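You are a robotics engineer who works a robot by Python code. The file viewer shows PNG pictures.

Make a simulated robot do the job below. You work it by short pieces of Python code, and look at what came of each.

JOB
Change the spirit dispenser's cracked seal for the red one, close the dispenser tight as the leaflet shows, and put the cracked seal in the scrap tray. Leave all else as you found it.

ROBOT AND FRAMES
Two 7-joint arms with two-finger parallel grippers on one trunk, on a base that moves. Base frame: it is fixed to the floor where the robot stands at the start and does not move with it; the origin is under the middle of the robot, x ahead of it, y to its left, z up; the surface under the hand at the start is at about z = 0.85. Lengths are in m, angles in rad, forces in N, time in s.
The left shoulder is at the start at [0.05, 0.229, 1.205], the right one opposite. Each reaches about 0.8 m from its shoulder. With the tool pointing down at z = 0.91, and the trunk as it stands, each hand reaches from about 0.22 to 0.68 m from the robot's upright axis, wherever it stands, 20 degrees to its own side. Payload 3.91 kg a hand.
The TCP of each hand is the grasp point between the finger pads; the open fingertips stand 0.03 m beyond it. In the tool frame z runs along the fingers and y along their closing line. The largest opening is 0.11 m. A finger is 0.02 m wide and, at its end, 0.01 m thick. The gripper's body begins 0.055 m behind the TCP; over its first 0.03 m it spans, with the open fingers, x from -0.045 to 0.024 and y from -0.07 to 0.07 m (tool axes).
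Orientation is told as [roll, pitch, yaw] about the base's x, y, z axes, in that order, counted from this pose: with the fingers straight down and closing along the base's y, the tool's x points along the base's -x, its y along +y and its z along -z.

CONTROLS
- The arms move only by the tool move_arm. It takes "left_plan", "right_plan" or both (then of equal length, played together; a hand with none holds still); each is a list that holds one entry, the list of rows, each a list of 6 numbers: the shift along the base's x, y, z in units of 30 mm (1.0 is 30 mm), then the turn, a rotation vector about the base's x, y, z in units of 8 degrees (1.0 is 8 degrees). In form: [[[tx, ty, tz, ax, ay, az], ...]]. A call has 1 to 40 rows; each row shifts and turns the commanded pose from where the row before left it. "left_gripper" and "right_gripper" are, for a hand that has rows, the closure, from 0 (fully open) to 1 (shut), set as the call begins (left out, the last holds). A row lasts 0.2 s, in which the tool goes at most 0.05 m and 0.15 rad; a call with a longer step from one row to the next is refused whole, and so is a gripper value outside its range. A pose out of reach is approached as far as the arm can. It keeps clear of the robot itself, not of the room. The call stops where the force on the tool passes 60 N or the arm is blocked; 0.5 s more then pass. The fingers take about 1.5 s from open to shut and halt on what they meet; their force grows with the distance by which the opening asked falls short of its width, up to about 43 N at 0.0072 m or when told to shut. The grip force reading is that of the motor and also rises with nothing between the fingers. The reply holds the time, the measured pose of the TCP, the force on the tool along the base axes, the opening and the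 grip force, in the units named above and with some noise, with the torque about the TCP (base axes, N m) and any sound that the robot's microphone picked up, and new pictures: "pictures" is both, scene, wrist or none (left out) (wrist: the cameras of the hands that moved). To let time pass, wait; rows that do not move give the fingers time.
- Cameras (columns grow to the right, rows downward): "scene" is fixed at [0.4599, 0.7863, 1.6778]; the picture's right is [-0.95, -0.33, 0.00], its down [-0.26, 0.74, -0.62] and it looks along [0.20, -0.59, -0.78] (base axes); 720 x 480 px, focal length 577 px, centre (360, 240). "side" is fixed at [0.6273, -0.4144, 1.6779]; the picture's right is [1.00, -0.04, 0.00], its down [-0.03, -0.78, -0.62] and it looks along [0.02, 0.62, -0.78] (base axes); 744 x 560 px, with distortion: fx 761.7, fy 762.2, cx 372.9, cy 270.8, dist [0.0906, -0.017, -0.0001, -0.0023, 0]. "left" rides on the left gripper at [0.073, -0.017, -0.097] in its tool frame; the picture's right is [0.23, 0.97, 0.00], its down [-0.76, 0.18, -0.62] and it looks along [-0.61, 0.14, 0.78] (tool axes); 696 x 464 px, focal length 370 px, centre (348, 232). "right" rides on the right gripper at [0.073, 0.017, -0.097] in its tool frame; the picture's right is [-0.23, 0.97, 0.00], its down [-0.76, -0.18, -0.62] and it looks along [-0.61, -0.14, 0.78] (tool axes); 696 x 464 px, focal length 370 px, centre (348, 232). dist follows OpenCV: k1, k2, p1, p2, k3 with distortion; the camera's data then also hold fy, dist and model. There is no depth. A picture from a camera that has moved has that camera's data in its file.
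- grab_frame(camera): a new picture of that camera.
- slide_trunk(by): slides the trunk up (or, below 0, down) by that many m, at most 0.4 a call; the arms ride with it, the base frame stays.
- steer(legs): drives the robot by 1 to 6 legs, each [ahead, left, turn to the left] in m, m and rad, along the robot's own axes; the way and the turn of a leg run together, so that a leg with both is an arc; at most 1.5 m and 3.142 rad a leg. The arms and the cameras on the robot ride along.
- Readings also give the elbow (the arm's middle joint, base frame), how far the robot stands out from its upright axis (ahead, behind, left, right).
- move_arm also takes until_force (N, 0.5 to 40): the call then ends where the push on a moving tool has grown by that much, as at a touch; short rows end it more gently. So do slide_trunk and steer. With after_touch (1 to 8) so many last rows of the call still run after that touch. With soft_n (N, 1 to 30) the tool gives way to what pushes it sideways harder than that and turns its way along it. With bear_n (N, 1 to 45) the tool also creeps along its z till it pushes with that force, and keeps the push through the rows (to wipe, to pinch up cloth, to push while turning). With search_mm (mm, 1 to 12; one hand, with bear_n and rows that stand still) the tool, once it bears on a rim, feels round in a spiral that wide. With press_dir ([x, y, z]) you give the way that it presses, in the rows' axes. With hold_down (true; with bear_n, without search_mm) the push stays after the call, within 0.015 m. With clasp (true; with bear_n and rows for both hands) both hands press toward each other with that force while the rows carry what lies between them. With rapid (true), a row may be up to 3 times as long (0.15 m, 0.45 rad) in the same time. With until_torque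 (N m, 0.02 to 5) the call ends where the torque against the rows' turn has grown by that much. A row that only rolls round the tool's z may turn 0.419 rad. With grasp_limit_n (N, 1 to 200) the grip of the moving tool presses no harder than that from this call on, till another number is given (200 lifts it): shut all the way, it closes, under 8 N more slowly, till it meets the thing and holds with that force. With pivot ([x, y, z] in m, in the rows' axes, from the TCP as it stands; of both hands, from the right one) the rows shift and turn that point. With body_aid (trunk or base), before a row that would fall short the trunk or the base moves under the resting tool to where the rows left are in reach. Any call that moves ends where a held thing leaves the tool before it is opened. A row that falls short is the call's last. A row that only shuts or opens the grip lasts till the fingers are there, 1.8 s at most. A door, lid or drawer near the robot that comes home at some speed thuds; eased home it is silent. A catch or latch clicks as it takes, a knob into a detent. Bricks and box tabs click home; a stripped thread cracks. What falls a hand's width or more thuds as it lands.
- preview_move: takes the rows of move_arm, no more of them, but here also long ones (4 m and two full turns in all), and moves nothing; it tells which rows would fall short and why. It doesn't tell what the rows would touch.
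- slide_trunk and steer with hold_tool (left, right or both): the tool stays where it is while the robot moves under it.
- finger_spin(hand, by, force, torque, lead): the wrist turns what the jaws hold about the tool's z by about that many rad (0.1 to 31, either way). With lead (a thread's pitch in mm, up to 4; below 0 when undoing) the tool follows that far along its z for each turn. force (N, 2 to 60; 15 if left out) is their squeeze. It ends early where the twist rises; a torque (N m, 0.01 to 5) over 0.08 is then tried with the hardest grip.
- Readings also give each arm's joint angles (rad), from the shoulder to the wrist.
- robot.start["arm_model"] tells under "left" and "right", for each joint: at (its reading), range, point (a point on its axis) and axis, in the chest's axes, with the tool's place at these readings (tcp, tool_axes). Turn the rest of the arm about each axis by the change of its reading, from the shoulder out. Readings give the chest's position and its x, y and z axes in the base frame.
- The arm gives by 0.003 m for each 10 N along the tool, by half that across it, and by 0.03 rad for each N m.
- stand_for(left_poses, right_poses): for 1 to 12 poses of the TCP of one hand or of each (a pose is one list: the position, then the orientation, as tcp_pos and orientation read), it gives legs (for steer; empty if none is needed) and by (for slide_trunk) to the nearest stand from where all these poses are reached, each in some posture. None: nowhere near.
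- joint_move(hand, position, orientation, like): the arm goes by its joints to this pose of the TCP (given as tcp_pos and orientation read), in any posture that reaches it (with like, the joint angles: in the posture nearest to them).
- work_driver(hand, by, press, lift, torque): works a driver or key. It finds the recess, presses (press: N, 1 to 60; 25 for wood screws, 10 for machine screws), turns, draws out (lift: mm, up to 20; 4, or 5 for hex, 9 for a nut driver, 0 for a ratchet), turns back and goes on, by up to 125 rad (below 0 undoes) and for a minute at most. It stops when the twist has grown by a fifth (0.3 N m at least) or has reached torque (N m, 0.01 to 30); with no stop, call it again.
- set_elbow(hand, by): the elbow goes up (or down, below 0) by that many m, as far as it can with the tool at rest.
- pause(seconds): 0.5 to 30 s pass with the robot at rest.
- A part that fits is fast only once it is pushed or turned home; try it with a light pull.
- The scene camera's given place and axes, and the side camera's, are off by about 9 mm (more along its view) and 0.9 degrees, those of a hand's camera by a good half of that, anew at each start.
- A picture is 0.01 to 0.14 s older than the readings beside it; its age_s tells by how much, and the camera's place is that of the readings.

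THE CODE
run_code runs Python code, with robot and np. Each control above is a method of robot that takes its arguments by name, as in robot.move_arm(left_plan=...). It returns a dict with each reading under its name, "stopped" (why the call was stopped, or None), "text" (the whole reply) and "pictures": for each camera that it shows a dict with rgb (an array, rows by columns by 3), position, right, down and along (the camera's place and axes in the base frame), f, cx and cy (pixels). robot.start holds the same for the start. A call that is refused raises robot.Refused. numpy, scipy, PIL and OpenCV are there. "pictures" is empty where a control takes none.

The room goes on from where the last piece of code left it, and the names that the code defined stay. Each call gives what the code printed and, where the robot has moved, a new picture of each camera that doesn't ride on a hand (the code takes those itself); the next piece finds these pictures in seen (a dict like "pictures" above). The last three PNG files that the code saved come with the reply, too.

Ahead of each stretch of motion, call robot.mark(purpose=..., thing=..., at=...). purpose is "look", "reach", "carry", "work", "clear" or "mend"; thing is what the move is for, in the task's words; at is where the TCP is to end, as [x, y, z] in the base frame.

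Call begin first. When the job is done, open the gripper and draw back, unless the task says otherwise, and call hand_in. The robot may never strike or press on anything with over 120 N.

Request:
begin()

```text
The code runs in /workdir/runs/start0.
time_s: 0.0
left_tcp_pos: [0.345, 0.2336, 1.1318]
left_orientation: [-0.002, 0.0, 0.001]
left_force: [1.4, -0.5, -0.1]
left_wrist_torque: [0.01, -0.01, -0.02]
left_grip_width: 0.1099
left_grip_force: 0.0
left_joint angles: [-0.485, 2.246, 0.73, 2.183, 2.129, -1.342, 0.946]
left_elbow: [0.1596, 0.4626, 1.3802]
right_tcp_pos: [0.4813, -0.0667, 1.1143]
right_orientation: [0.0, 0.002, 0.0]
right_force: [0.6, -0.1, 0.3]
right_wrist_torque: [0.0, 0.03, 0.01]
right_grip_width: 0.1101
right_grip_force: 0.1
right_joint angles: [1.641, 0.37, -1.349, 1.504, -1.52, 1.82, -1.993]
right_elbow: [0.3441, -0.3256, 1.2307]
trunk travel left (down, up): [-0.425, 0.078]
robot x, y, heading: [0.0042, -0.0022, 0.002]
stands out: [0.528, 0.295, 0.534, 0.389]
chest position: [0.0006, -0.0002, 1.2047]
chest axes: [[1.0, 0.0, 0.0], [0.0, 1.0, 0.0], [0.0, 0.0, 1.0]]
at 0 s; pictures: scene, side
```

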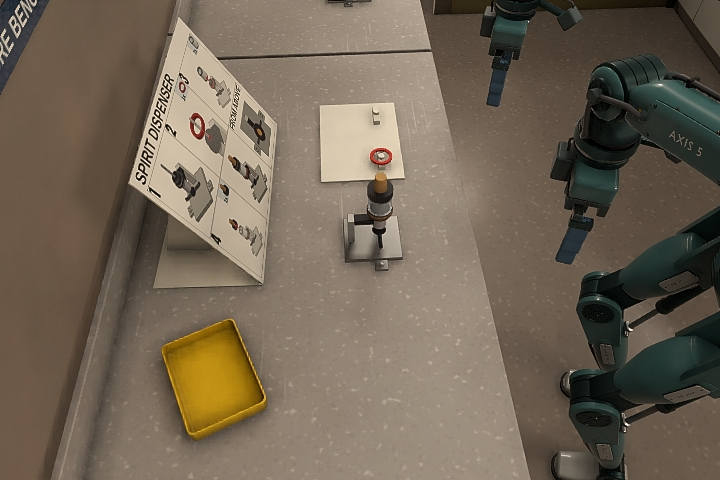

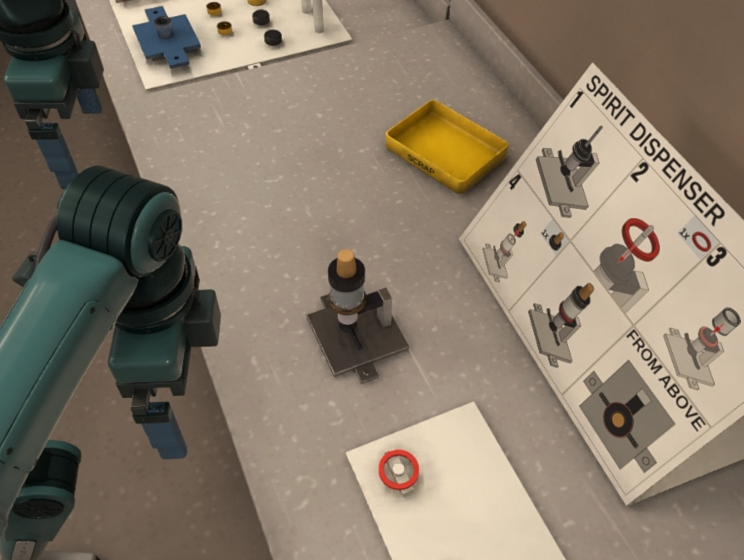

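```python
import cv2, json
from PIL import Image
print(robot.start.keys())
for k,v in robot.start['pictures'].items():
    print(k, {a:(b if a!='rgb' else b.shape) for a,b in v.items()})
print(robot.start['arm_model'])
def crop(p, box, s, name):
    im=Image.fromarray(p['rgb'] if isinstance(p,dict) else p).crop(box)
    im=im.resize((int(im.width*s),int(im.height*s)),Image.LANCZOS); im.save(name)
P=robot.start['pictures']
crop(P['side'],(450,50,744,520),3,'a.png')
crop(P['scene'],(120,10,300,300),4.5,'b.png')
crop(P['side'],(290,230,450,510),5,'c.png')
```

```text
dict_keys(['stopped', 'text', 'time_s', 'left_tcp_pos', 'left_orientation', 'left_force', 'left_wrist_torque', 'left_grip_width', 'left_grip_force', 'left_joint angles', 'left_elbow', 'right_tcp_pos', 'right_orientation', 'right_force', 'right_wrist_torque', 'right_grip_width', 'right_grip_force', 'right_joint angles', 'right_elbow', 'trunk travel left (down, up)', 'robot x, y, heading', 'stands out', 'chest position', 'chest axes', 'pictures', 'arm_model'])
scene {'position': array([0.4599, 0.7863, 1.6778]), 'right': array([-0.9457, -0.325 ,  0.    ]), 'down': array([-0.255 ,  0.742 , -0.6199]), 'along': array([ 0.2015, -0.5863, -0.7846]), 'f': 576.8, 'cx': 360.0, 'cy': 240.0, 'age_s': 0.038, 'rgb': (480, 720, 3)}
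right {'position': array([ 0.4108, -0.0489,  1.2118]), 'right': array([ 2.278e-01,  9.737e-01, -4.000e-04]), 'down': array([ 0.7611, -0.1777,  0.6238]), 'along': array([ 0.6074, -0.1424, -0.7816]), 'f': 369.7, 'cx': 348.0, 'cy': 232.0, 'age_s': 0.025, 'rgb': (464, 696, 3)}
left {'position': array([0.2717, 0.2177, 1.227 ]), 'right': array([-2.283e-01,  9.736e-01, -2.000e-04]), 'down': array([0.7612, 0.1787, 0.6234]), 'along': array([ 0.607 ,  0.1422, -0.7819]), 'f': 369.7, 'cx': 348.0, 'cy': 232.0, 'age_s': 0.027, 'rgb': (464, 696, 3)}
side {'position': array([ 0.6273, -0.4144,  1.6779]), 'right': array([ 0.9993, -0.0375,  0.    ]), 'down': array([-0.0293, -0.7802, -0.6248]), 'along': array([ 0.0234,  0.6243, -0.7808]), 'f': 761.7, 'cx': 372.9, 'cy': 270.8, 'fy': 762.2, 'dist': array([ 0.0906, -0.017 , -0.0001, -0.0023,  0.    ]), 'model': 'radial', 'age_s': 0.044, 'rgb': (560, 744, 3)}
{'left': {'at': [-0.48607, 2.24589, 0.72955, 2.18288, 2.12913, -1.34233, 0.94649], 'range': [[-1.15192, 2.96706], [-0.40143, 2.56563], [-2.56563, 2.56563], [0.03491, 2.51327], [-2.86234, 2.86234], [-2.00713, 2.00713], [-3.00197, 3.00197]], 'point': [[0.05, 0.1646, 0.0], [0.05, 0.229, 0.0], [0.0771, 0.3016, 0.0514], [0.1585, 0.4627, 0.1735], [0.2285, 0.3949, 0.1622], [0.3449, 0.2338, 0.1161], [0.3449, 0.2338, 0.0611]], 'axis': [[0.0, -1.0, 0.0], [0.8842, 0.0, -0.4671], [-0.2919, -0.7807, -0.5525], [0.3176, 0.4658, -0.8259], [-0.5707, 0.7895, 0.2259], [-0.8105, -0.5857, -0.0005], [-0.0007, 0.0002, 1.0]], 'slides': [False, False, False, False, False, False, False], 'tcp': [0.345, 0.2338, -0.0739], 'tool_axes': [[-1.0, -0.0015, -0.0007], [-0.0015, 1.0, -0.0002], [0.0007, -0.0002, -1.0]]}, 'right': {'at': [1.64096, 0.37001, -1.34949, 1.50395, -1.52018, 1.82073, -1.99386], 'range': [[-1.15192, 2.96706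], [-0.40143, 2.56563], [-2.56563, 2.56563], [0.03491, 2.51327], [-2.86234, 2.86234], [-2.00713, 2.00713], [-3.00197, 3.00197]], 'point': [[0.05, -0.1646, 0.0], [0.05, -0.229, 0.0], [0.1365, -0.2626, 0.0061], [0.345, -0.3229, 0.0252], [0.4013, -0.2466, 0.0499], [0.4825, -0.0664, 0.1004], [0.4825, -0.0664, 0.0454]], 'axis': [[0.0, -1.0, 0.0], [0.0702, 0.0, -0.9975], [0.93, -0.3617, 0.0654], [-0.1477, -0.2046, 0.9676], [0.398, 0.8833, 0.2475], [-0.9117, 0.4108, 0.0001], [0.0, 0.0002, -1.0]], 'slides': [False, False, False, False, False, False, False], 'tcp': [0.4825, -0.0663, -0.0896], 'tool_axes': [[-1.0, 0.0003, 0.0], [0.0003, 1.0, 0.0002], [0.0, 0.0002, -1.0]]}}
at 0 s; pictures: a.png, b.png, c.png
```

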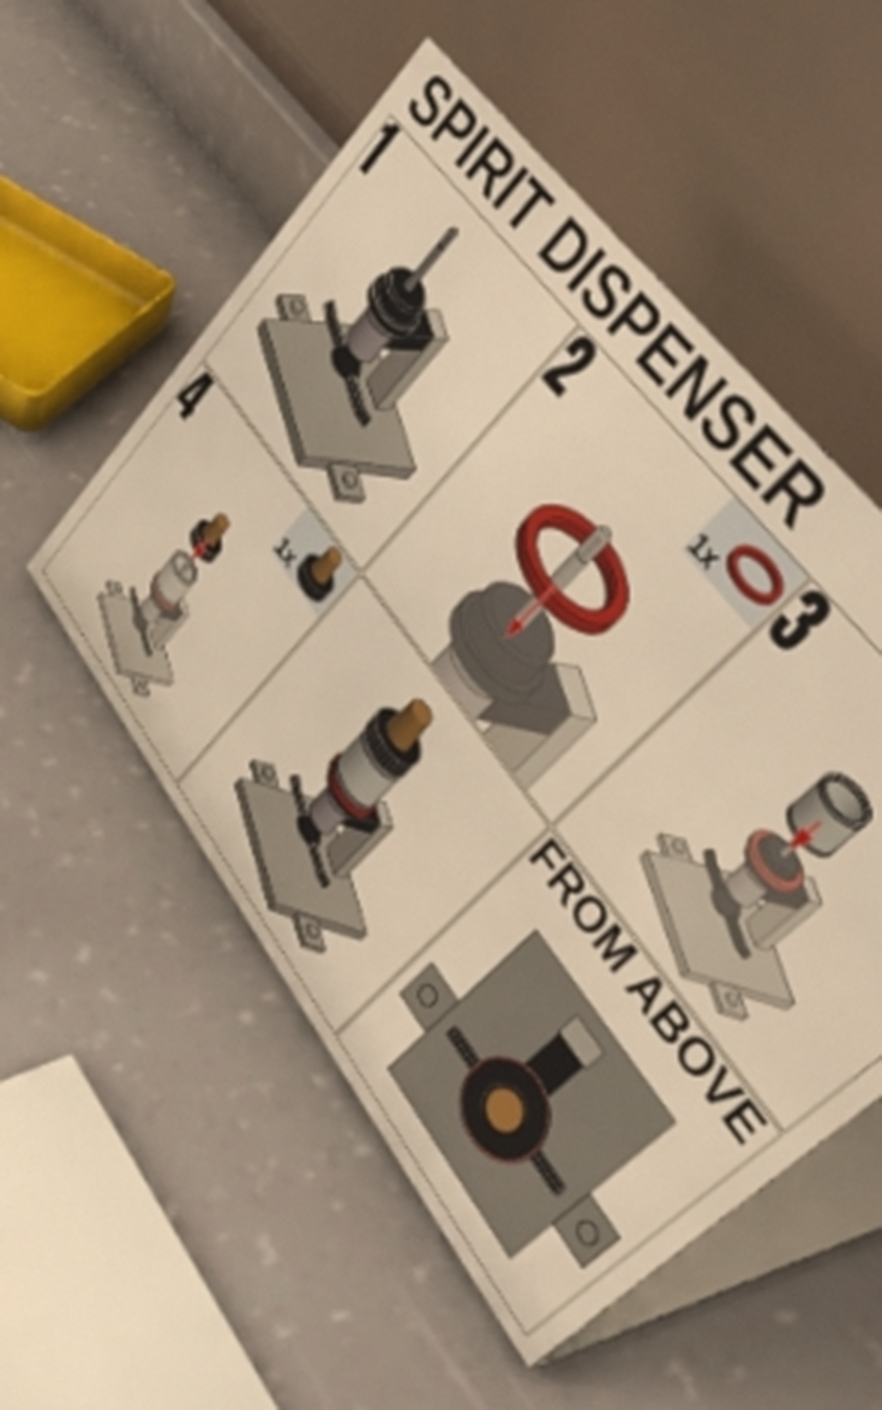

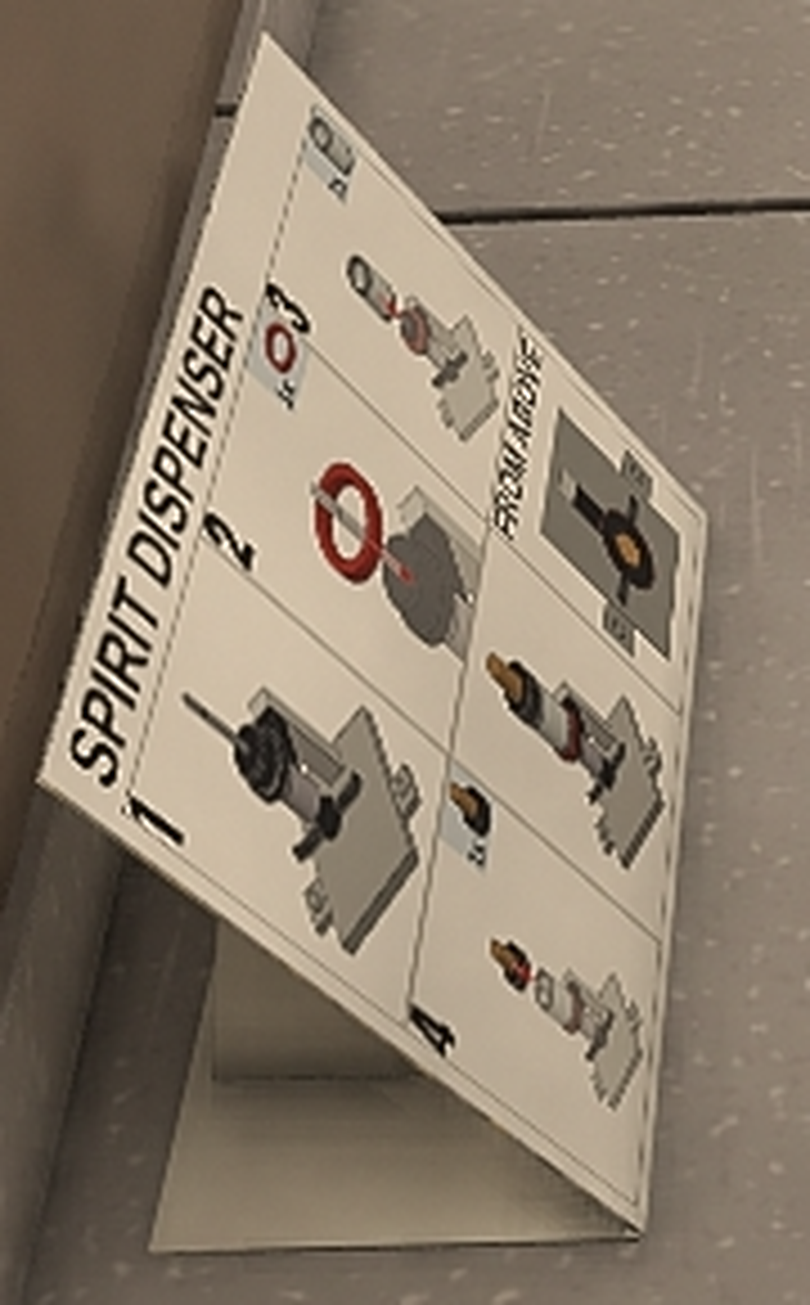

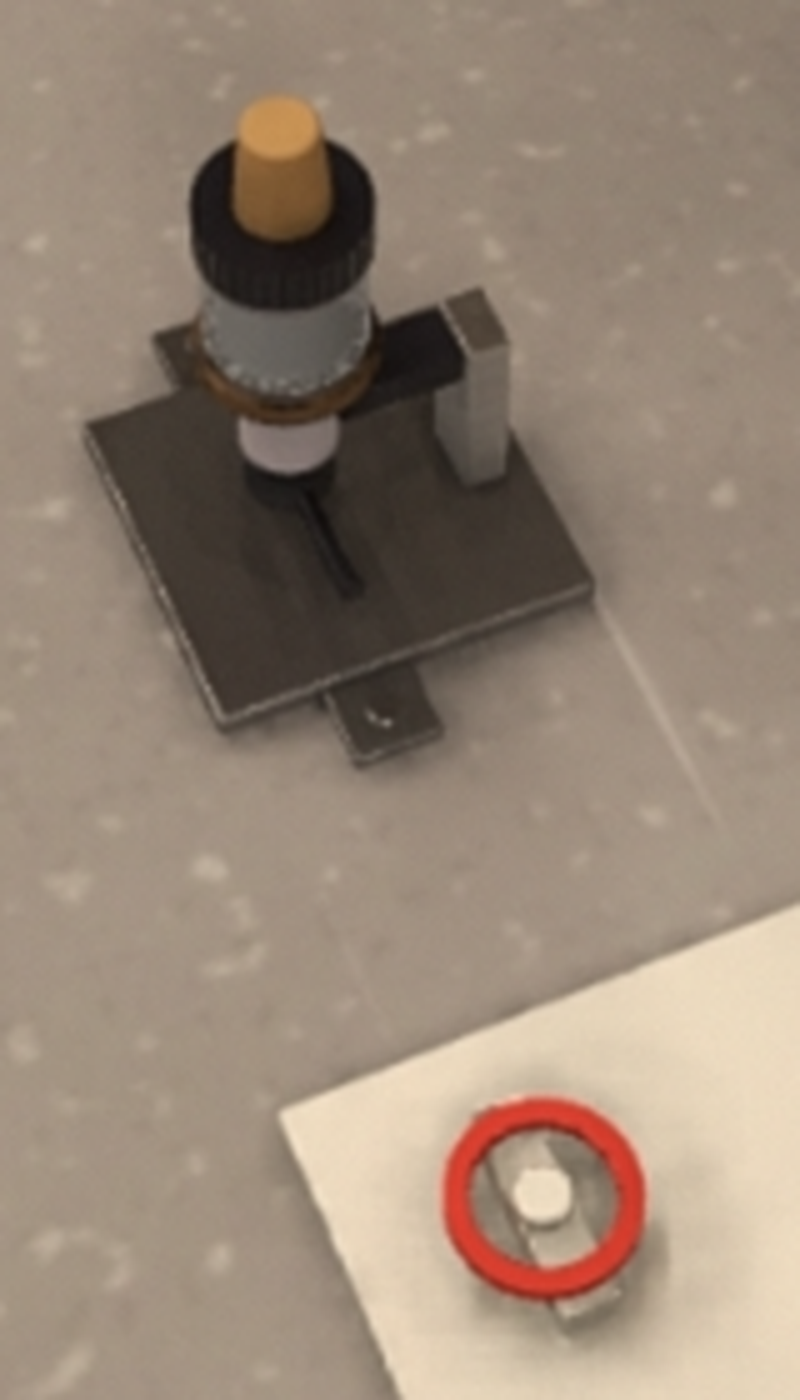

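```python
crop(P['right'],(0,0,696,464),2,'a.png')
crop(P['left'],(0,0,696,464),2,'b.png')
crop(P['scene'],(310,90,420,280),7,'c.png')
```

```text
at 0 s; pictures: a.png, b.png, c.png
```

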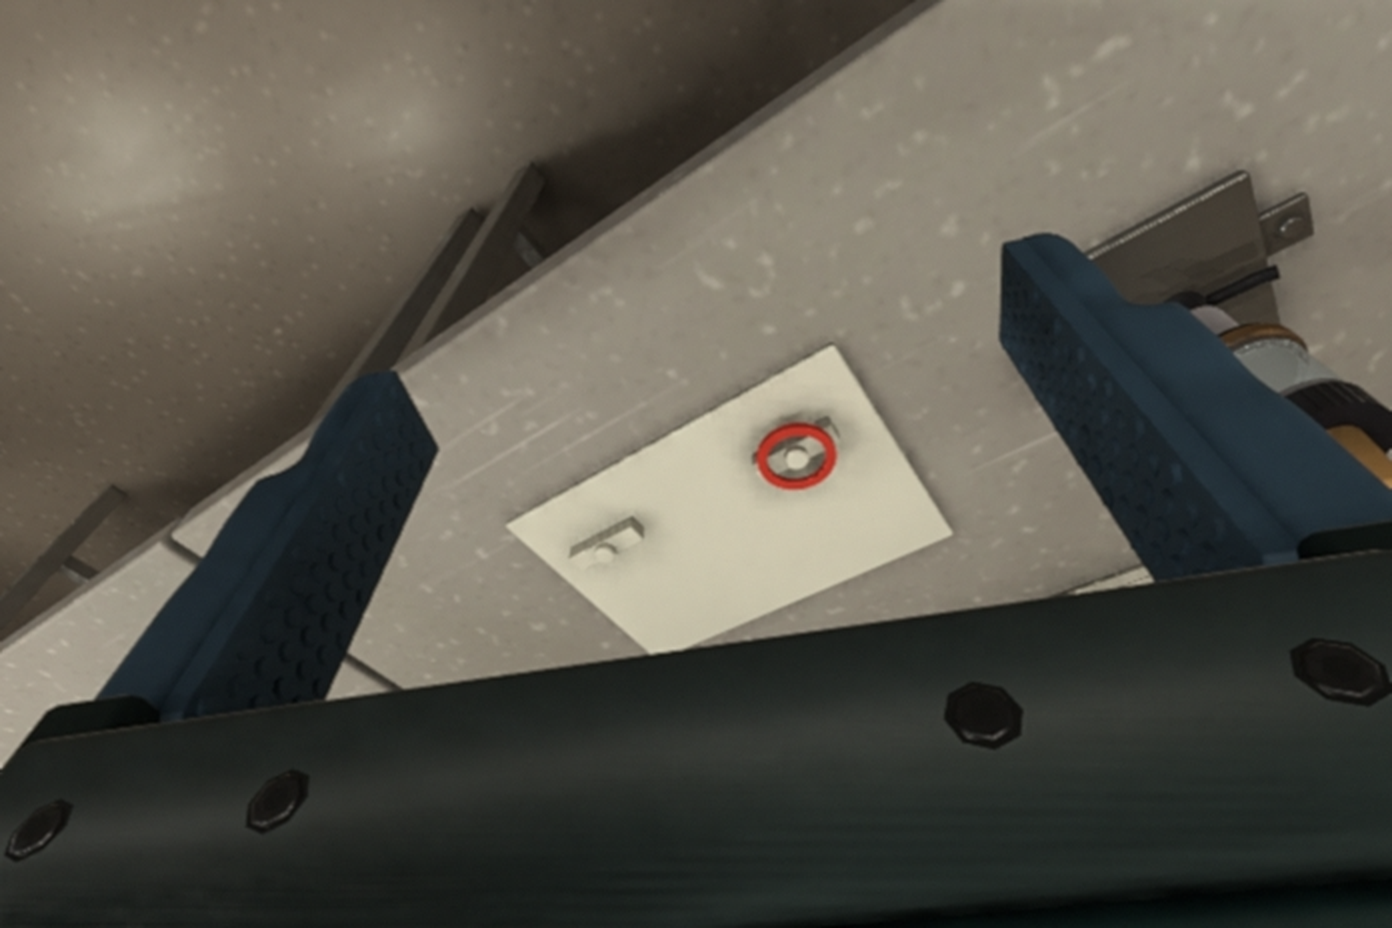

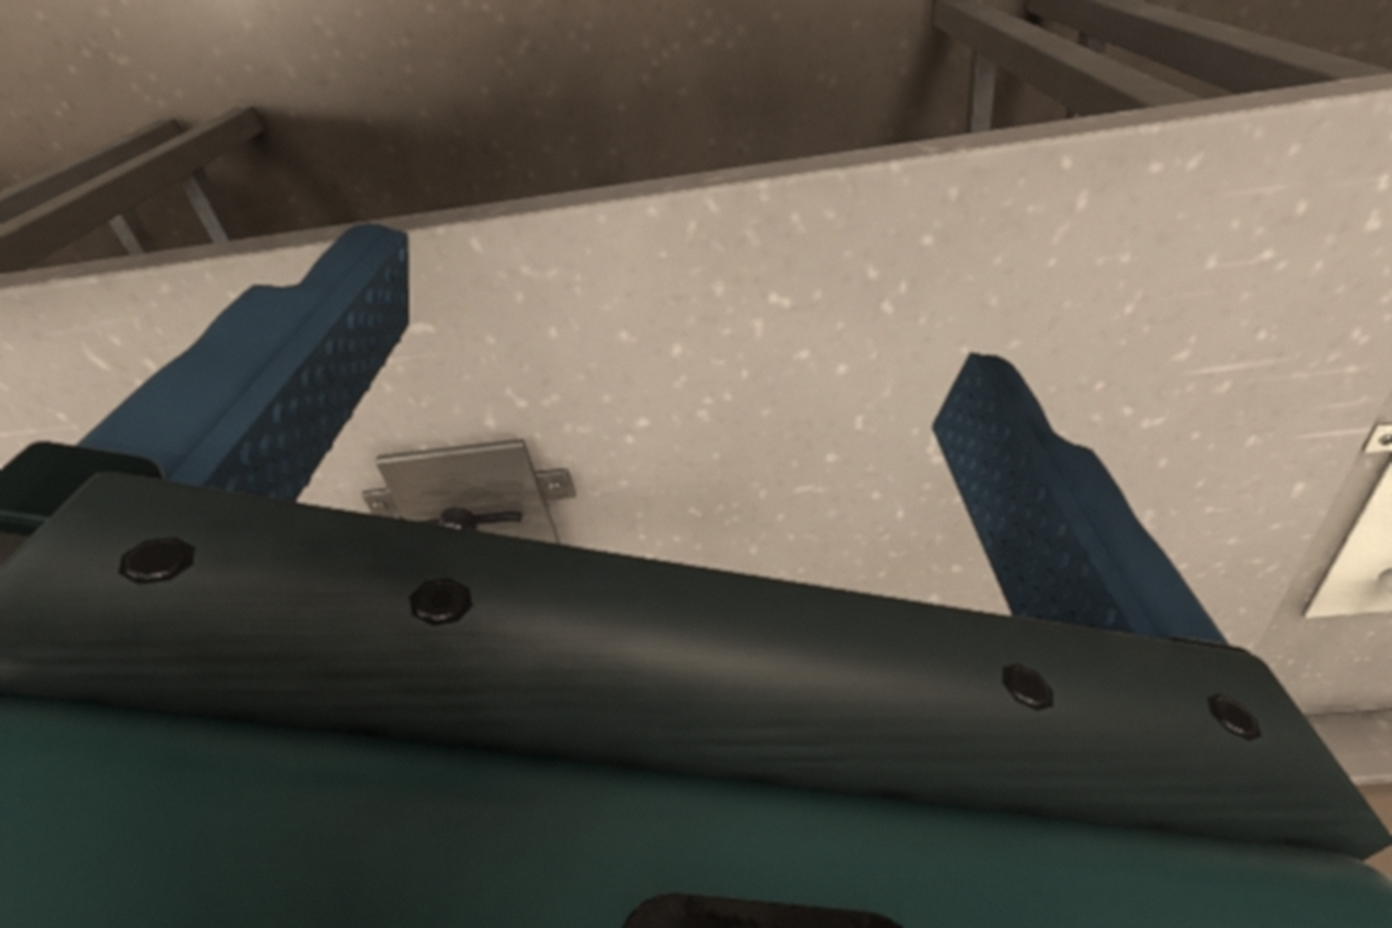

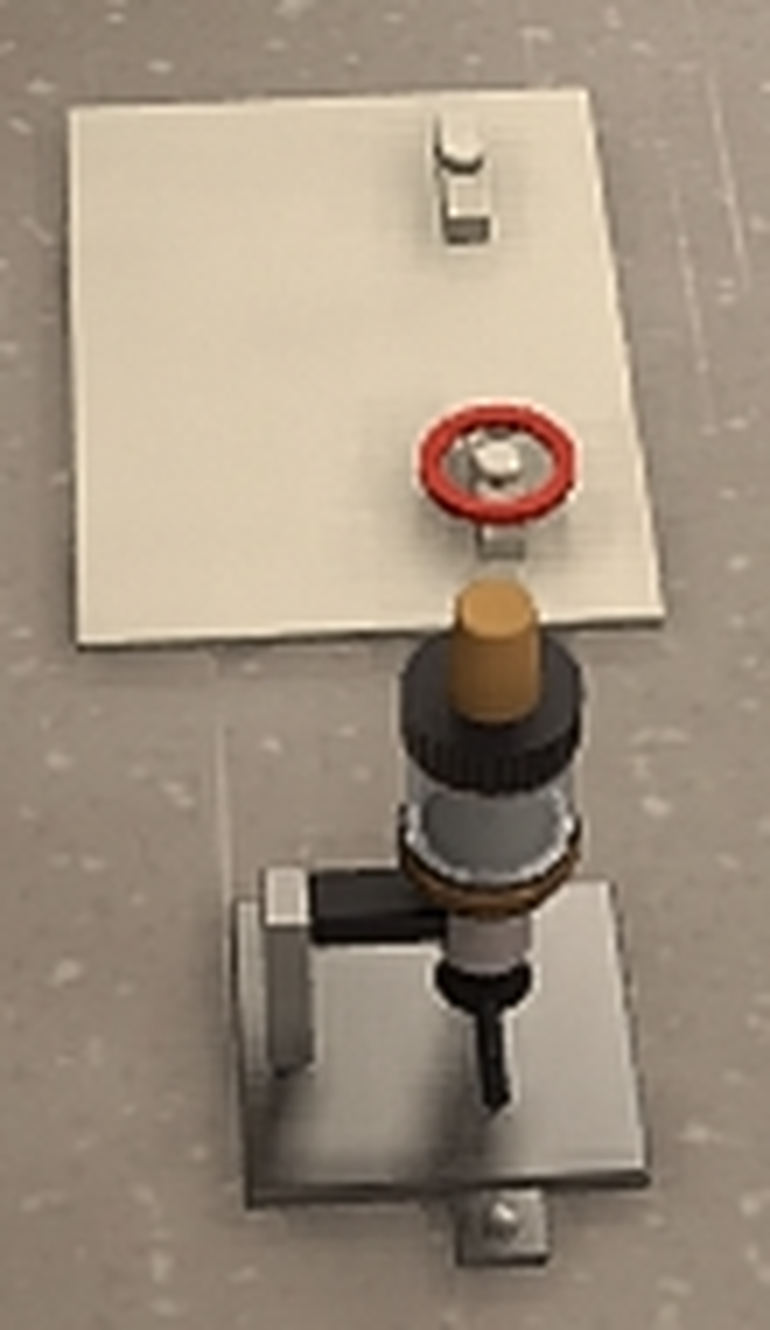

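```python
def ray(p,u,v):
    if 'dist' in p:
        K=np.array([[p['f'],0,p['cx']],[0,p.get('fy',p['f']),p['cy']],[0,0,1]])
        x,y=cv2.undistortPoints(np.array([[[u,v]]],float),K,np.array(p['dist']))[0,0]
    else:
        x=(u-p['cx'])/p['f']; y=(v-p['cy'])/p['f']
    d=np.array(p['along'])+x*np.array(p['right'])+y*np.array(p['down'])
    return np.array(p['position']),d/np.linalg.norm(d)
def proj(p,X):
    X=np.atleast_2d(X)-np.array(p['position'])
    c=np.stack([X@p['right'],X@p['down'],X@p['along']],1)
    if 'dist' in p:
        K=np.array([[p['f'],0,p['cx']],[0,p.get('fy',p['f']),p['cy']],[0,0,1]])
        return cv2.projectPoints(c,np.zeros(3),np.zeros(3),K,np.array(p['dist']))[0][:,0]
    return np.stack([p['cx']+p['f']*c[:,0]/c[:,2],p['cy']+p['f']*c[:,1]/c[:,2]],1)
def onz(p,u,v,z):
    o,d=ray(p,u,v); return o+d*(z-o[2])/d[2]
def tri(obs):
    A=np.zeros((3,3));b=np.zeros(3);rs=[]
    for p,u,v in obs:
        o,d=ray(p,u,v);M=np.eye(3)-np.outer(d,d);A+=M;b+=M@o;rs.append((M,o))
    X=np.linalg.solve(A,b)
    return X,[round(float(np.linalg.norm(M@(X-o))),4) for M,o in rs]
def grab(cam,n=6):
    ps=[]
    for i in range(n):
        r=robot.grab_frame(camera=cam)
        p=r['pictures'][cam] if 'pictures' in r else r
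        ps.append(p)
    q=dict(ps[-1]); q['rgb']=np.mean([p['rgb'].astype(float) for p in ps],0).round().astype(np.uint8)
    for k in ['position','right','down','along']:
        q[k]=np.mean([p[k] for p in ps],0)
    return q
np.set_printoptions(precision=4,suppress=True)
S0=grab('scene',8);D0=grab('side',8);R0=grab('right',8);L0=grab('left',8)
def sc(x,y): return (S0,310+x/7-.5,90+y/7-.5)
def sd(x,y): return (D0,290+x/5-.5,230+y/5-.5)
def rr(x,y): return (R0,x/2-.5,y/2-.5)
def ll(x,y): return (L0,x/2-.5,y/2-.5)
print('cork top',tri([sc(496,607),sd(280,128)]))
print('red',tri([sc(497,463),sd(545,1197)]),tri([sc(497,463),sd(545,1197),rr(797,456)]))
print('matcorner',tri([sc(663,617),sd(280,1112)]),tri([sc(663,617),sd(280,1112),rr(834,345)]))
print('plate corner',tri([sc(648,1168),sd(86,427)]),tri([sc(648,1168),sd(86,427),rr(1243,173),ll(523,441)]))
print('plate corner2',tri([sc(610,882),sd(222,718)]),tri([sc(610,882),sd(222,718),ll(378,458)]))
print('post',tri([sc(286,895),sd(476,320)]))
crop(D0,(310,240,400,350),10,'a.png')
crop(S0,(340,165,410,275),10,'b.png')
# leaflet rectified
src=np.float32([[592,63],[830,320],[627,505],[460,239]])
crop(D0,(560,180,744,400),6,'c.png')
```

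```text
cork top (array([0.6301, 0.1493, 1.0075]), [0.0135, 0.0135])
red (array([ 0.6855, -0.0456,  0.8611]), [0.0156, 0.0156]) (array([ 0.6864, -0.0486,  0.8624]), [0.0154, 0.0164, 0.0046])
matcorner (array([ 0.6256, -0.0163,  0.8466]), [0.0157, 0.0157]) (array([ 0.6264, -0.0185,  0.847 ]), [0.0154, 0.0163, 0.0032])
plate corner (array([0.5752, 0.1776, 0.8513]), [0.0139, 0.0139]) (array([0.5748, 0.1764, 0.8506]), [0.0145, 0.0134, 0.0028, 0.0044])
plate corner2 (array([0.6115, 0.088 , 0.8503]), [0.0146, 0.0146]) (array([0.6104, 0.0859, 0.8487]), [0.0161, 0.0134, 0.0039])
post (array([0.6768, 0.168 , 0.9075]), [0.0131, 0.0131])
at 0 s; pictures: a.png, b.png, c.png
```

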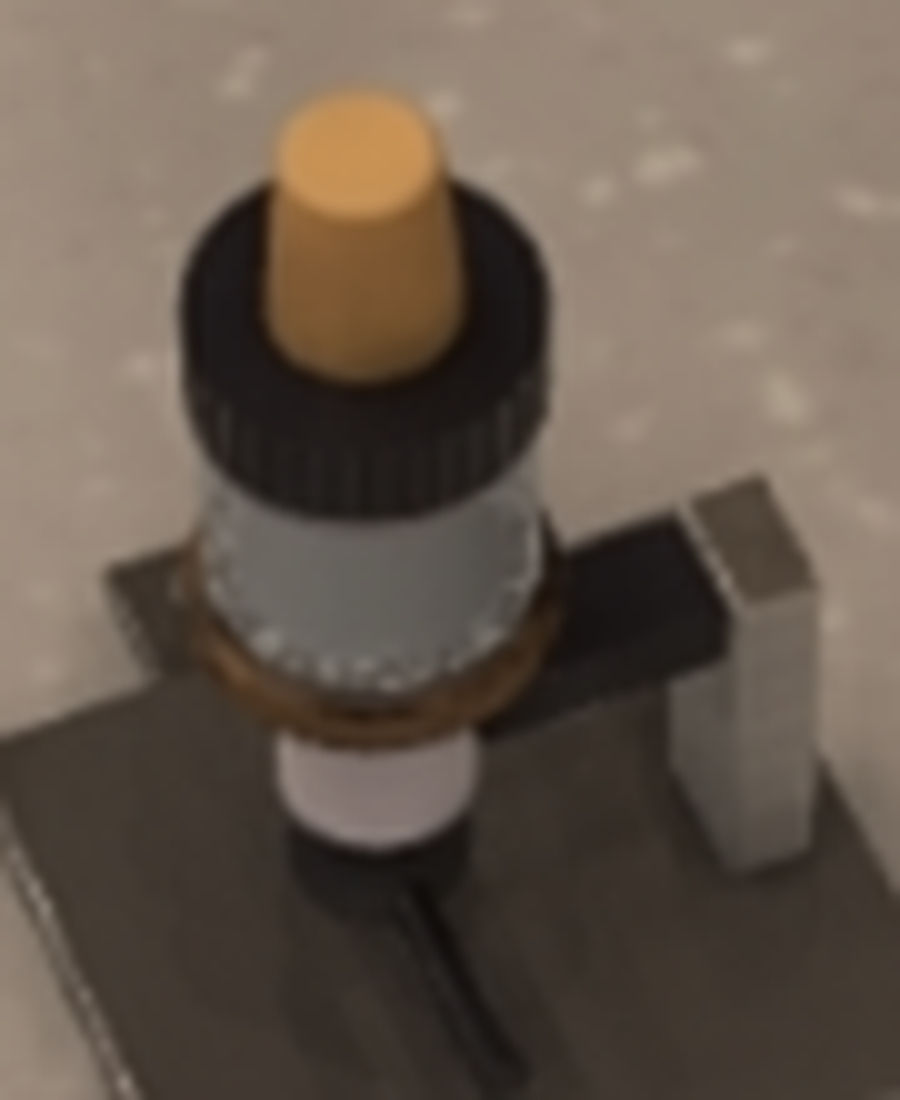

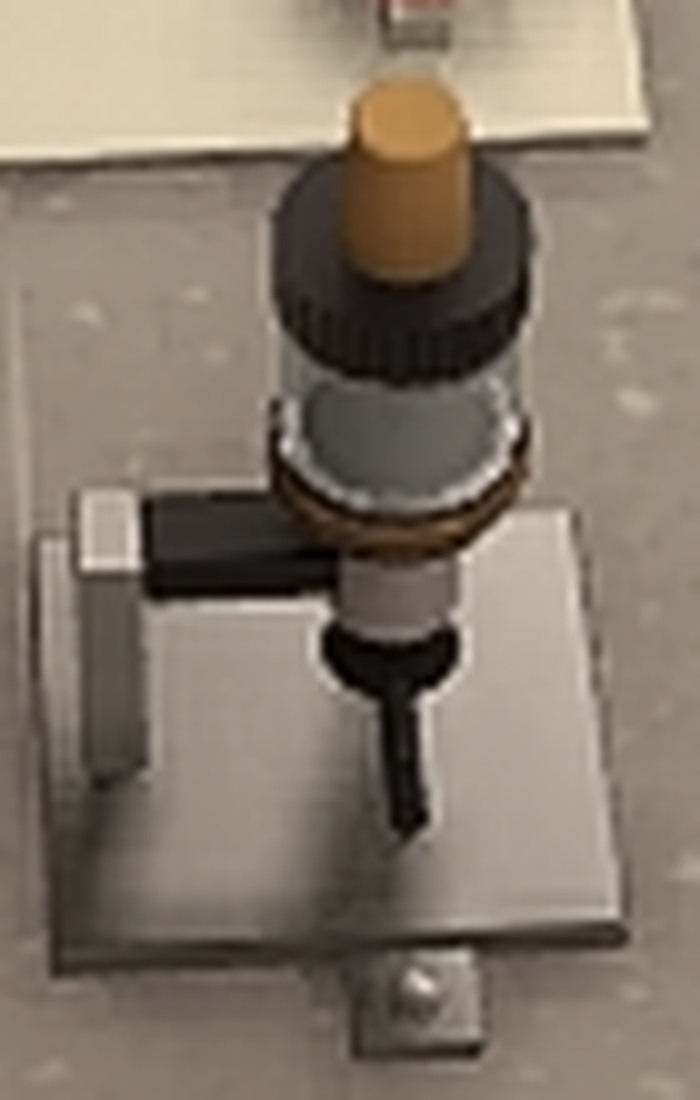

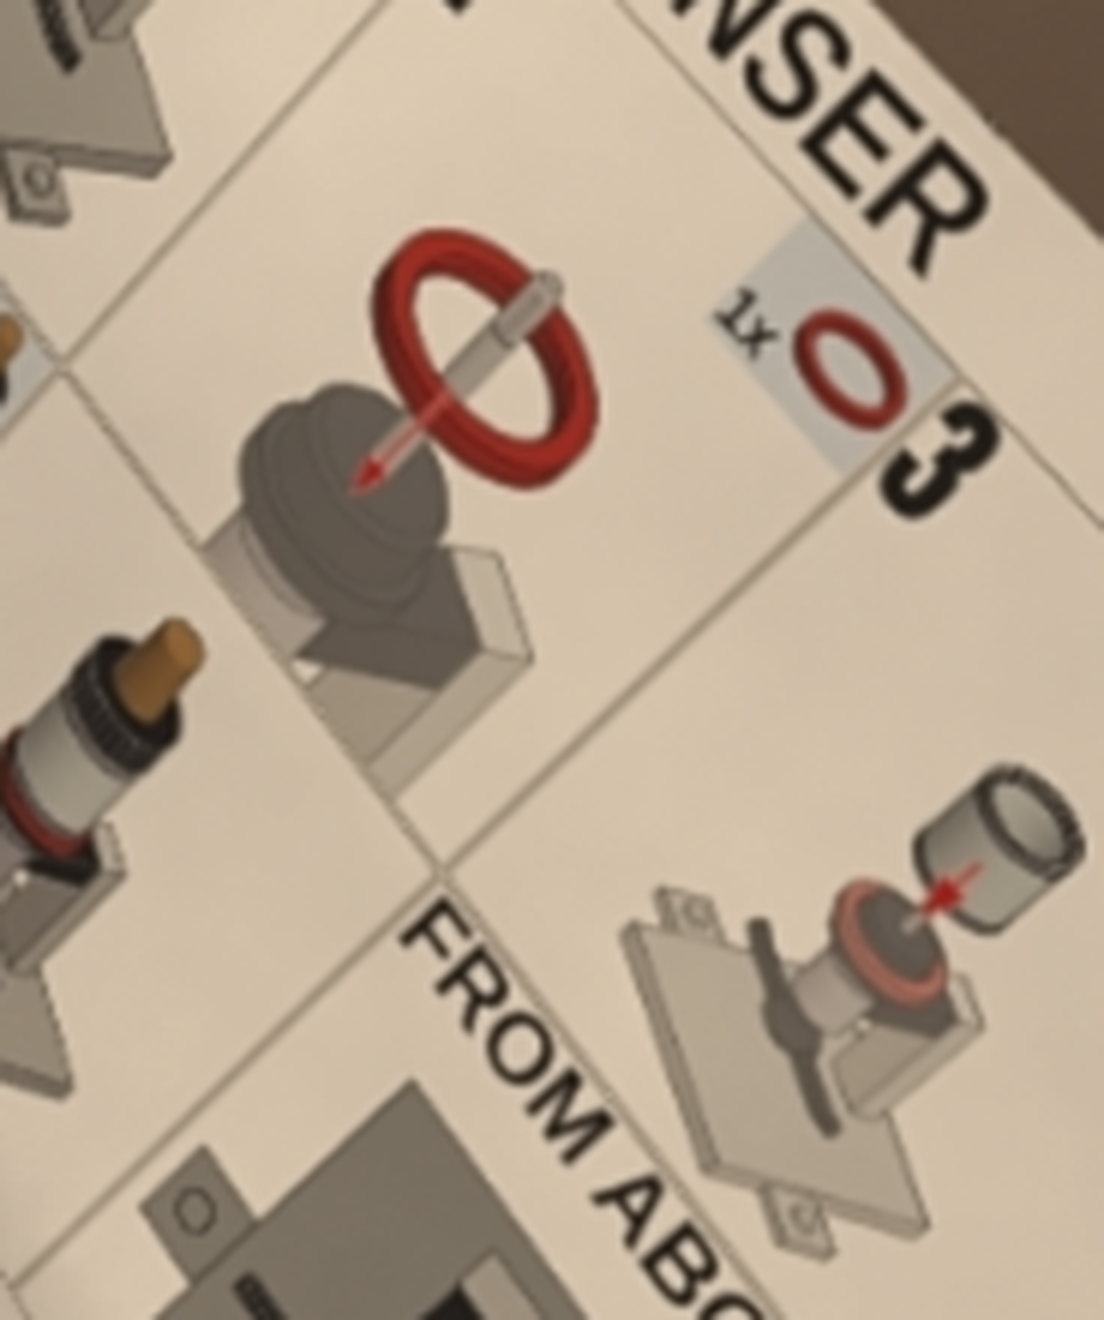

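```python
D1=grab('side',24)
# leaflet homography from side: corners TL(592,63), BL(460,239), BR(627,505); grid points
src=np.float32([[580,89],[695,243],[711,426],[465,240]])
def s2(x,y): return [450+x/3-.5,50+y/3-.5]
src=np.float32([s2(392,117),s2(808,580),s2(782,1132),s2(528,1334),s2(43,571),s2(360,575),s2(551,826),s2(207,367),s2(178,779),s2(338,1032),s2(578,326)])
dst=np.float32([[0,0],[2,0],[3,1],[3,2],[0,2],[1,1],[2,1],[0,1],[1,2],[2,2],[1,0]])*np.float32([480,440])+30
H,_=cv2.findHomography(src,dst)
w=cv2.warpPerspective(D1['rgb'],H,(1500,950),flags=cv2.INTER_LANCZOS4)
Image.fromarray(w).save('a.png')
crop(D0,(0,90,220,480),3.5,'b.png')
crop(S0,(460,0,640,280),5,'c.png')
```

```text
at 0 s; pictures: a.png, b.png, c.png
```

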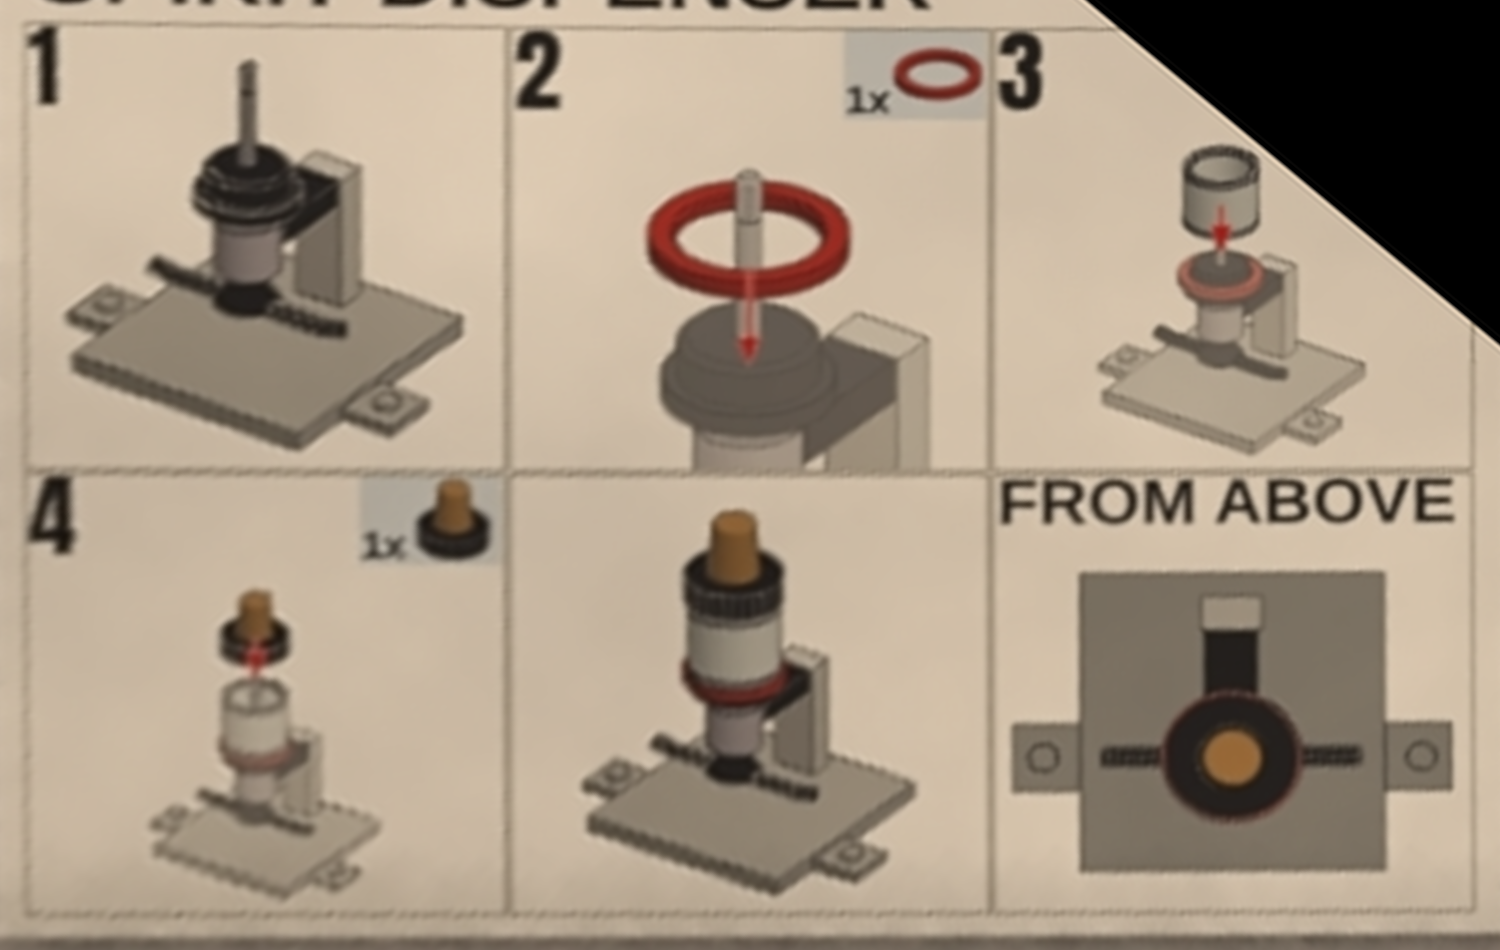

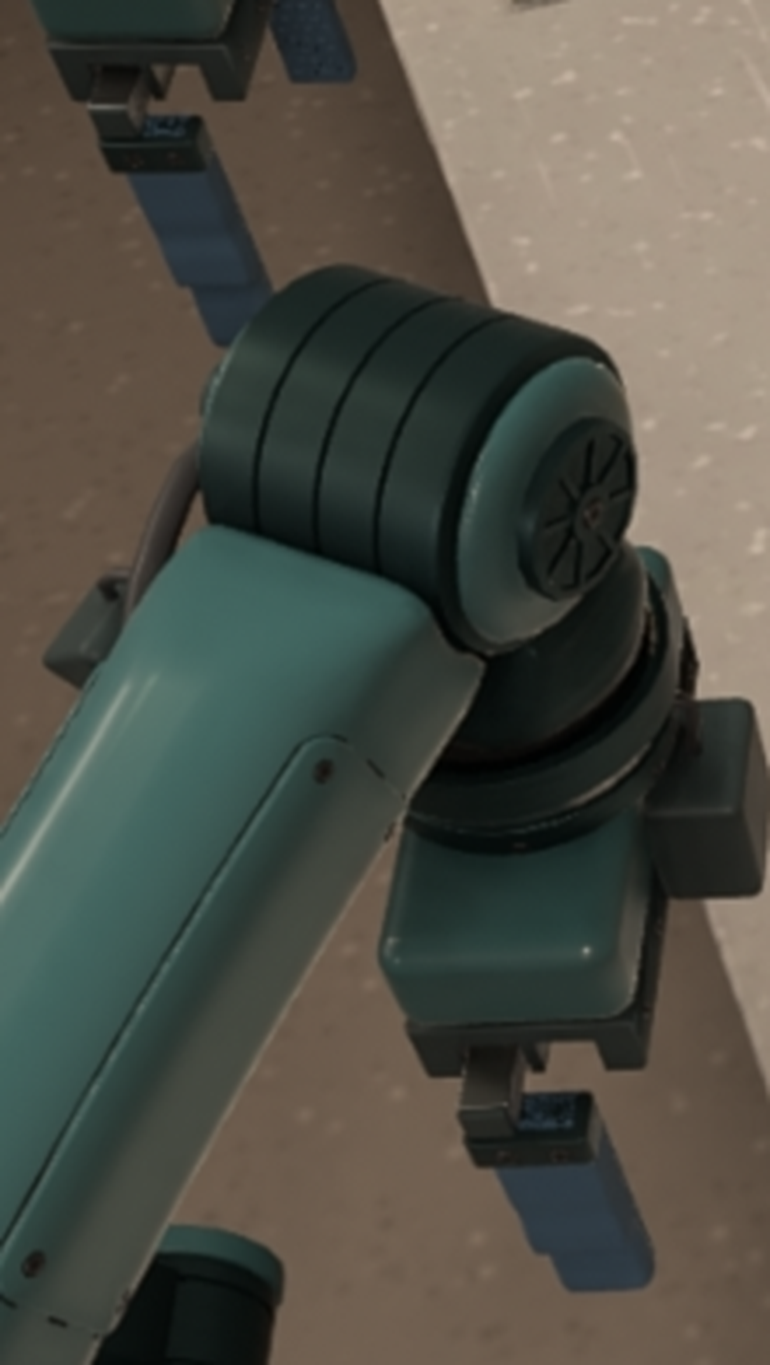

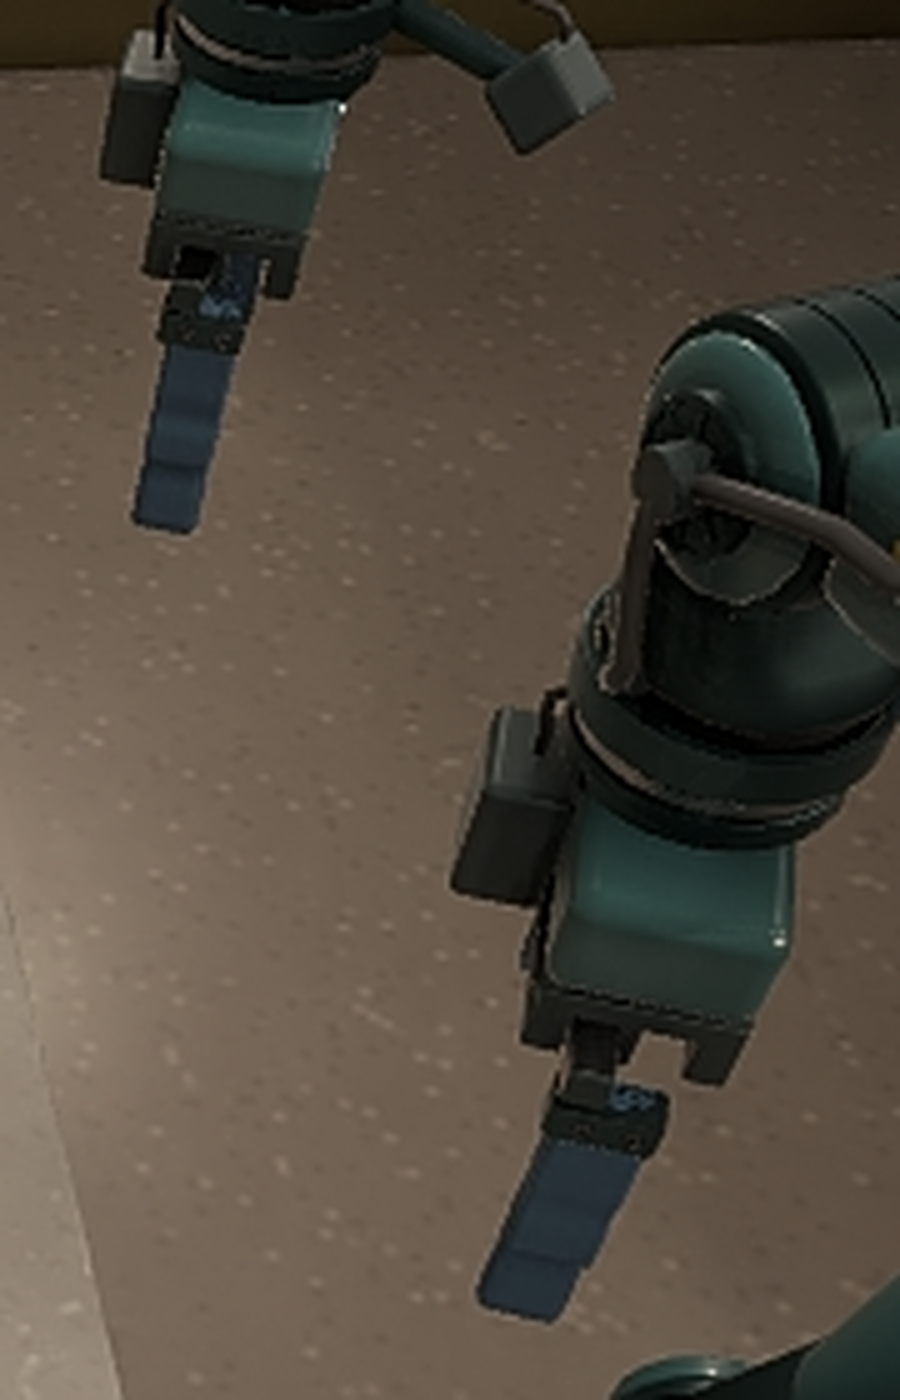

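```python
from scipy.spatial.transform import Rotation as Rot
from scipy.optimize import least_squares
R_HOME=np.array([[-1,0,0],[0,1,0],[0,0,-1.]])
def toolR(ori): return Rot.from_euler('xyz',ori).as_matrix()@R_HOME
st=robot.start
def corr(p,c):
    # c: 3 translation (camera axes), 3 rotation (camera axes)
    q=dict(p); M=np.stack([p['right'],p['down'],p['along']],1)
    U,_,Vt=np.linalg.svd(M); M=U@Vt
    q['position']=np.array(p['position'])+M@c[:3]
    M=M@Rot.from_rotvec(c[3:6]).as_matrix()
    q['right'],q['down'],q['along']=M.T
    return q
cams={'S':S0,'D':D0,'R':R0,'L':L0}
def o(c,t): return (c,t[1],t[2])
pts={
 'cork':[o('S',sc(496,607)),o('D',sd(280,128))],
 'red':[o('S',sc(497,463)),o('D',sd(545,1197)),o('R',rr(797,456))],
 'mat1':[o('S',sc(663,617)),o('D',sd(280,1112)),o('R',rr(834,345))],
 'mat2':[o('S',sc(78,641)),('D',474,402),o('R',rr(952,533))],
 'mat3':[o('S',sc(587,90)),o('R',rr(507,525))],
 'pl1':[o('S',sc(648,1168)),o('D',sd(86,427)),o('R',rr(1243,173)),o('L',ll(523,441))],
 'pl2':[o('S',sc(610,882)),o('D',sd(222,718)),o('L',ll(378,458))],
 'pl3':[o('S',sc(235,900)),o('D',sd(594,584))],
 'post':[o('S',sc(286,895)),o('D',sd(476,320))],
 'bolt1':[o('S',sc(503,1218)),o('R',rr(1289,226)),o('L',ll(555,483))],
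 'lfTL':[('S',128.5,184),('D',592.5,62.5)],
 'lfBL':[('S',262,284),('D',459,239)],
 'lfBR':[('S',277,123),('D',627.5,505)],
}
# fingertips (known from TCP)
def tp(hand,x,y,z): return np.array(st[hand+'_tcp_pos'])+toolR(st[hand+'_orientation'])@np.array([x,y,z])
known=[('S',460+165/5-.5,529/5-.5,tp('right',0,0.063,0.03)),('S',460+515/5-.5,1313/5-.5,tp('left',0,0.063,0.03)),
       ('D',607/3.5-.5,90+1289/3.5-.5,tp('right',0,-0.063,0.03)),('D',322/3.5-.5,90+81/3.5-.5,tp('left',0,0.055,0.03)),
       ]
for c,u,v,X in known: print(c,u,v,proj(cams[c],X))
for h,c in (('right','R'),('left','L')):
    for y in (-.055,.055):
        print(c,y,[ (proj(cams[c],tp(h,x,y,0.03))[0]+.5)*2 for x in (.01,-.01)])
names=list(pts); cn=list(cams)
def res(x):
    cs={c:corr(cams[c],x[6*i:6*i+6]) for i,c in enumerate(cn)}
    r=[]
    for i,c in enumerate(cn):
        s=(1 if c in 'SD' else .55)
        r+=list(x[6*i:6*i+6]/(s*np.array([.005,.005,.008,.009,.009,.009])))
    for j,n in enumerate(names):
        X=x[24+3*j:27+3*j]
        for c,u,v in pts[n]: r+=list((proj(cs[c],X)[0]-[u,v])/0.6)
    for c,u,v,X in known: r+=list((proj(cs[c],X)[0]-[u,v])/1.5)
    return np.array(r)
x0=np.concatenate([np.zeros(24)]+[tri([(cams[c],u,v) for c,u,v in pts[n]])[0] for n in names])
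sol=least_squares(res,x0); x=sol.x
print(x[:24].reshape(4,6)); print(np.round(sol.fun,1))
for j,n in enumerate(names): print(n,x[24+3*j:27+3*j])
CC={c:x[6*i:6*i+6].copy() for i,c in enumerate(cn)}
Sc=corr(S0,CC['S']);Dc=corr(D0,CC['D'])
zt=0.845
print('edge',onz(Sc,431,51,zt),onz(Sc,530,479,zt),onz(Dc,272,559,zt),onz(Dc,100,60,zt))
print('tray',[onz(Sc,u,v,zt+.025) for u,v in ((162,347),(233,319),(268,400),(192,436))])
```

```text
S 492.5 105.3 [[506.2302 101.7175]]
S 562.5 262.1 [[575.8077 258.5717]]
D 172.92857142857142 457.7857142857143 [[183.4764 455.7852]]
D 91.5 112.64285714285714 [[101.9422 112.6381]]
R -0.055 [array([409.4062, 361.261 ]), array([452.6509, 439.9299])]
R 0.055 [array([979.3317, 238.577 ]), array([978.8438, 336.2813])]
L -0.055 [array([399.5599, 257.0604]), array([401.3106, 353.5636])]
L 0.055 [array([972.4097, 377.5556]), array([930.1233, 455.2497])]
[[ 0.0027 -0.0058 -0.0056  0.0012  0.0157  0.013 ]
 [ 0.0034 -0.0012  0.0036 -0.0007  0.0066 -0.0007]
 [ 0.0006 -0.0016  0.0037  0.0032 -0.0016 -0.0034]
 [-0.0012  0.0029 -0.0049 -0.0048 -0.0024 -0.0013]]
[ 0.5 -1.2 -0.7  0.1  1.7  1.4  0.7 -0.2  0.4 -0.1  0.7 -0.1  0.2 -0.6
  0.8  0.6 -0.3 -0.7 -0.4  1.1 -1.1 -1.  -0.5 -0.3  0.4  0.1  0.3 -0.1
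  0.4  0.4 -0.1  0.3  0.3  0.4  0.1 -0.   0.1  0.   0.  -0.   0.2 -0.5
  0.4 -0.4 -0.2 -0.6  0.1  0.2 -0.   0.1 -0.4  0.7 -0.2  0.3  0.5  0.4
 -0.8 -0.5 -0.2  0.4 -0.  -0.2 -0.4 -0.  -0.2 -0.1 -0.1  0.  -0.1 -0.
 -0.1  0.   0.4 -0.8 -0.6 -0.4  1.1  0.9 -0.5 -0.3 -0.4  0.2  0.2  0.1
  0.2 -0.1 -0.1 -0.  -0.   0.  -0.1  0.2 -0.3 -0.8 -0.2  0.1  0.3 -0.6]
cork [0.6264 0.1406 1.0142]
red [ 0.6787 -0.0525  0.871 ]
mat1 [ 0.62   -0.0225  0.8556]
mat2 [0.7768 0.037  0.8546]
mat3 [ 0.7056 -0.2454  0.8548]
pl1 [0.5723 0.1714 0.8567]
pl2 [0.6073 0.0816 0.8577]
pl3 [0.7022 0.1177 0.8568]
post [0.6732 0.1591 0.9151]
bolt1 [0.6027 0.1968 0.8579]
lfTL [0.9303 0.3527 1.108 ]
lfBL [0.7883 0.3    0.8519]
lfBR [ 0.9271 -0.0953  0.8574]
edge [ 0.674 -0.483  0.845] [0.3007 0.4824 0.845 ] [ 0.5401 -0.1347  0.845 ] [0.2069 0.7391 0.845 ]
tray [array([0.8823, 0.4684, 0.87  ]), array([0.7984, 0.388 , 0.87  ]), array([0.6892, 0.4974, 0.87  ]), array([0.7704, 0.5799, 0.87  ])]
at 0 s; pictures: none, as the robot has not moved
```

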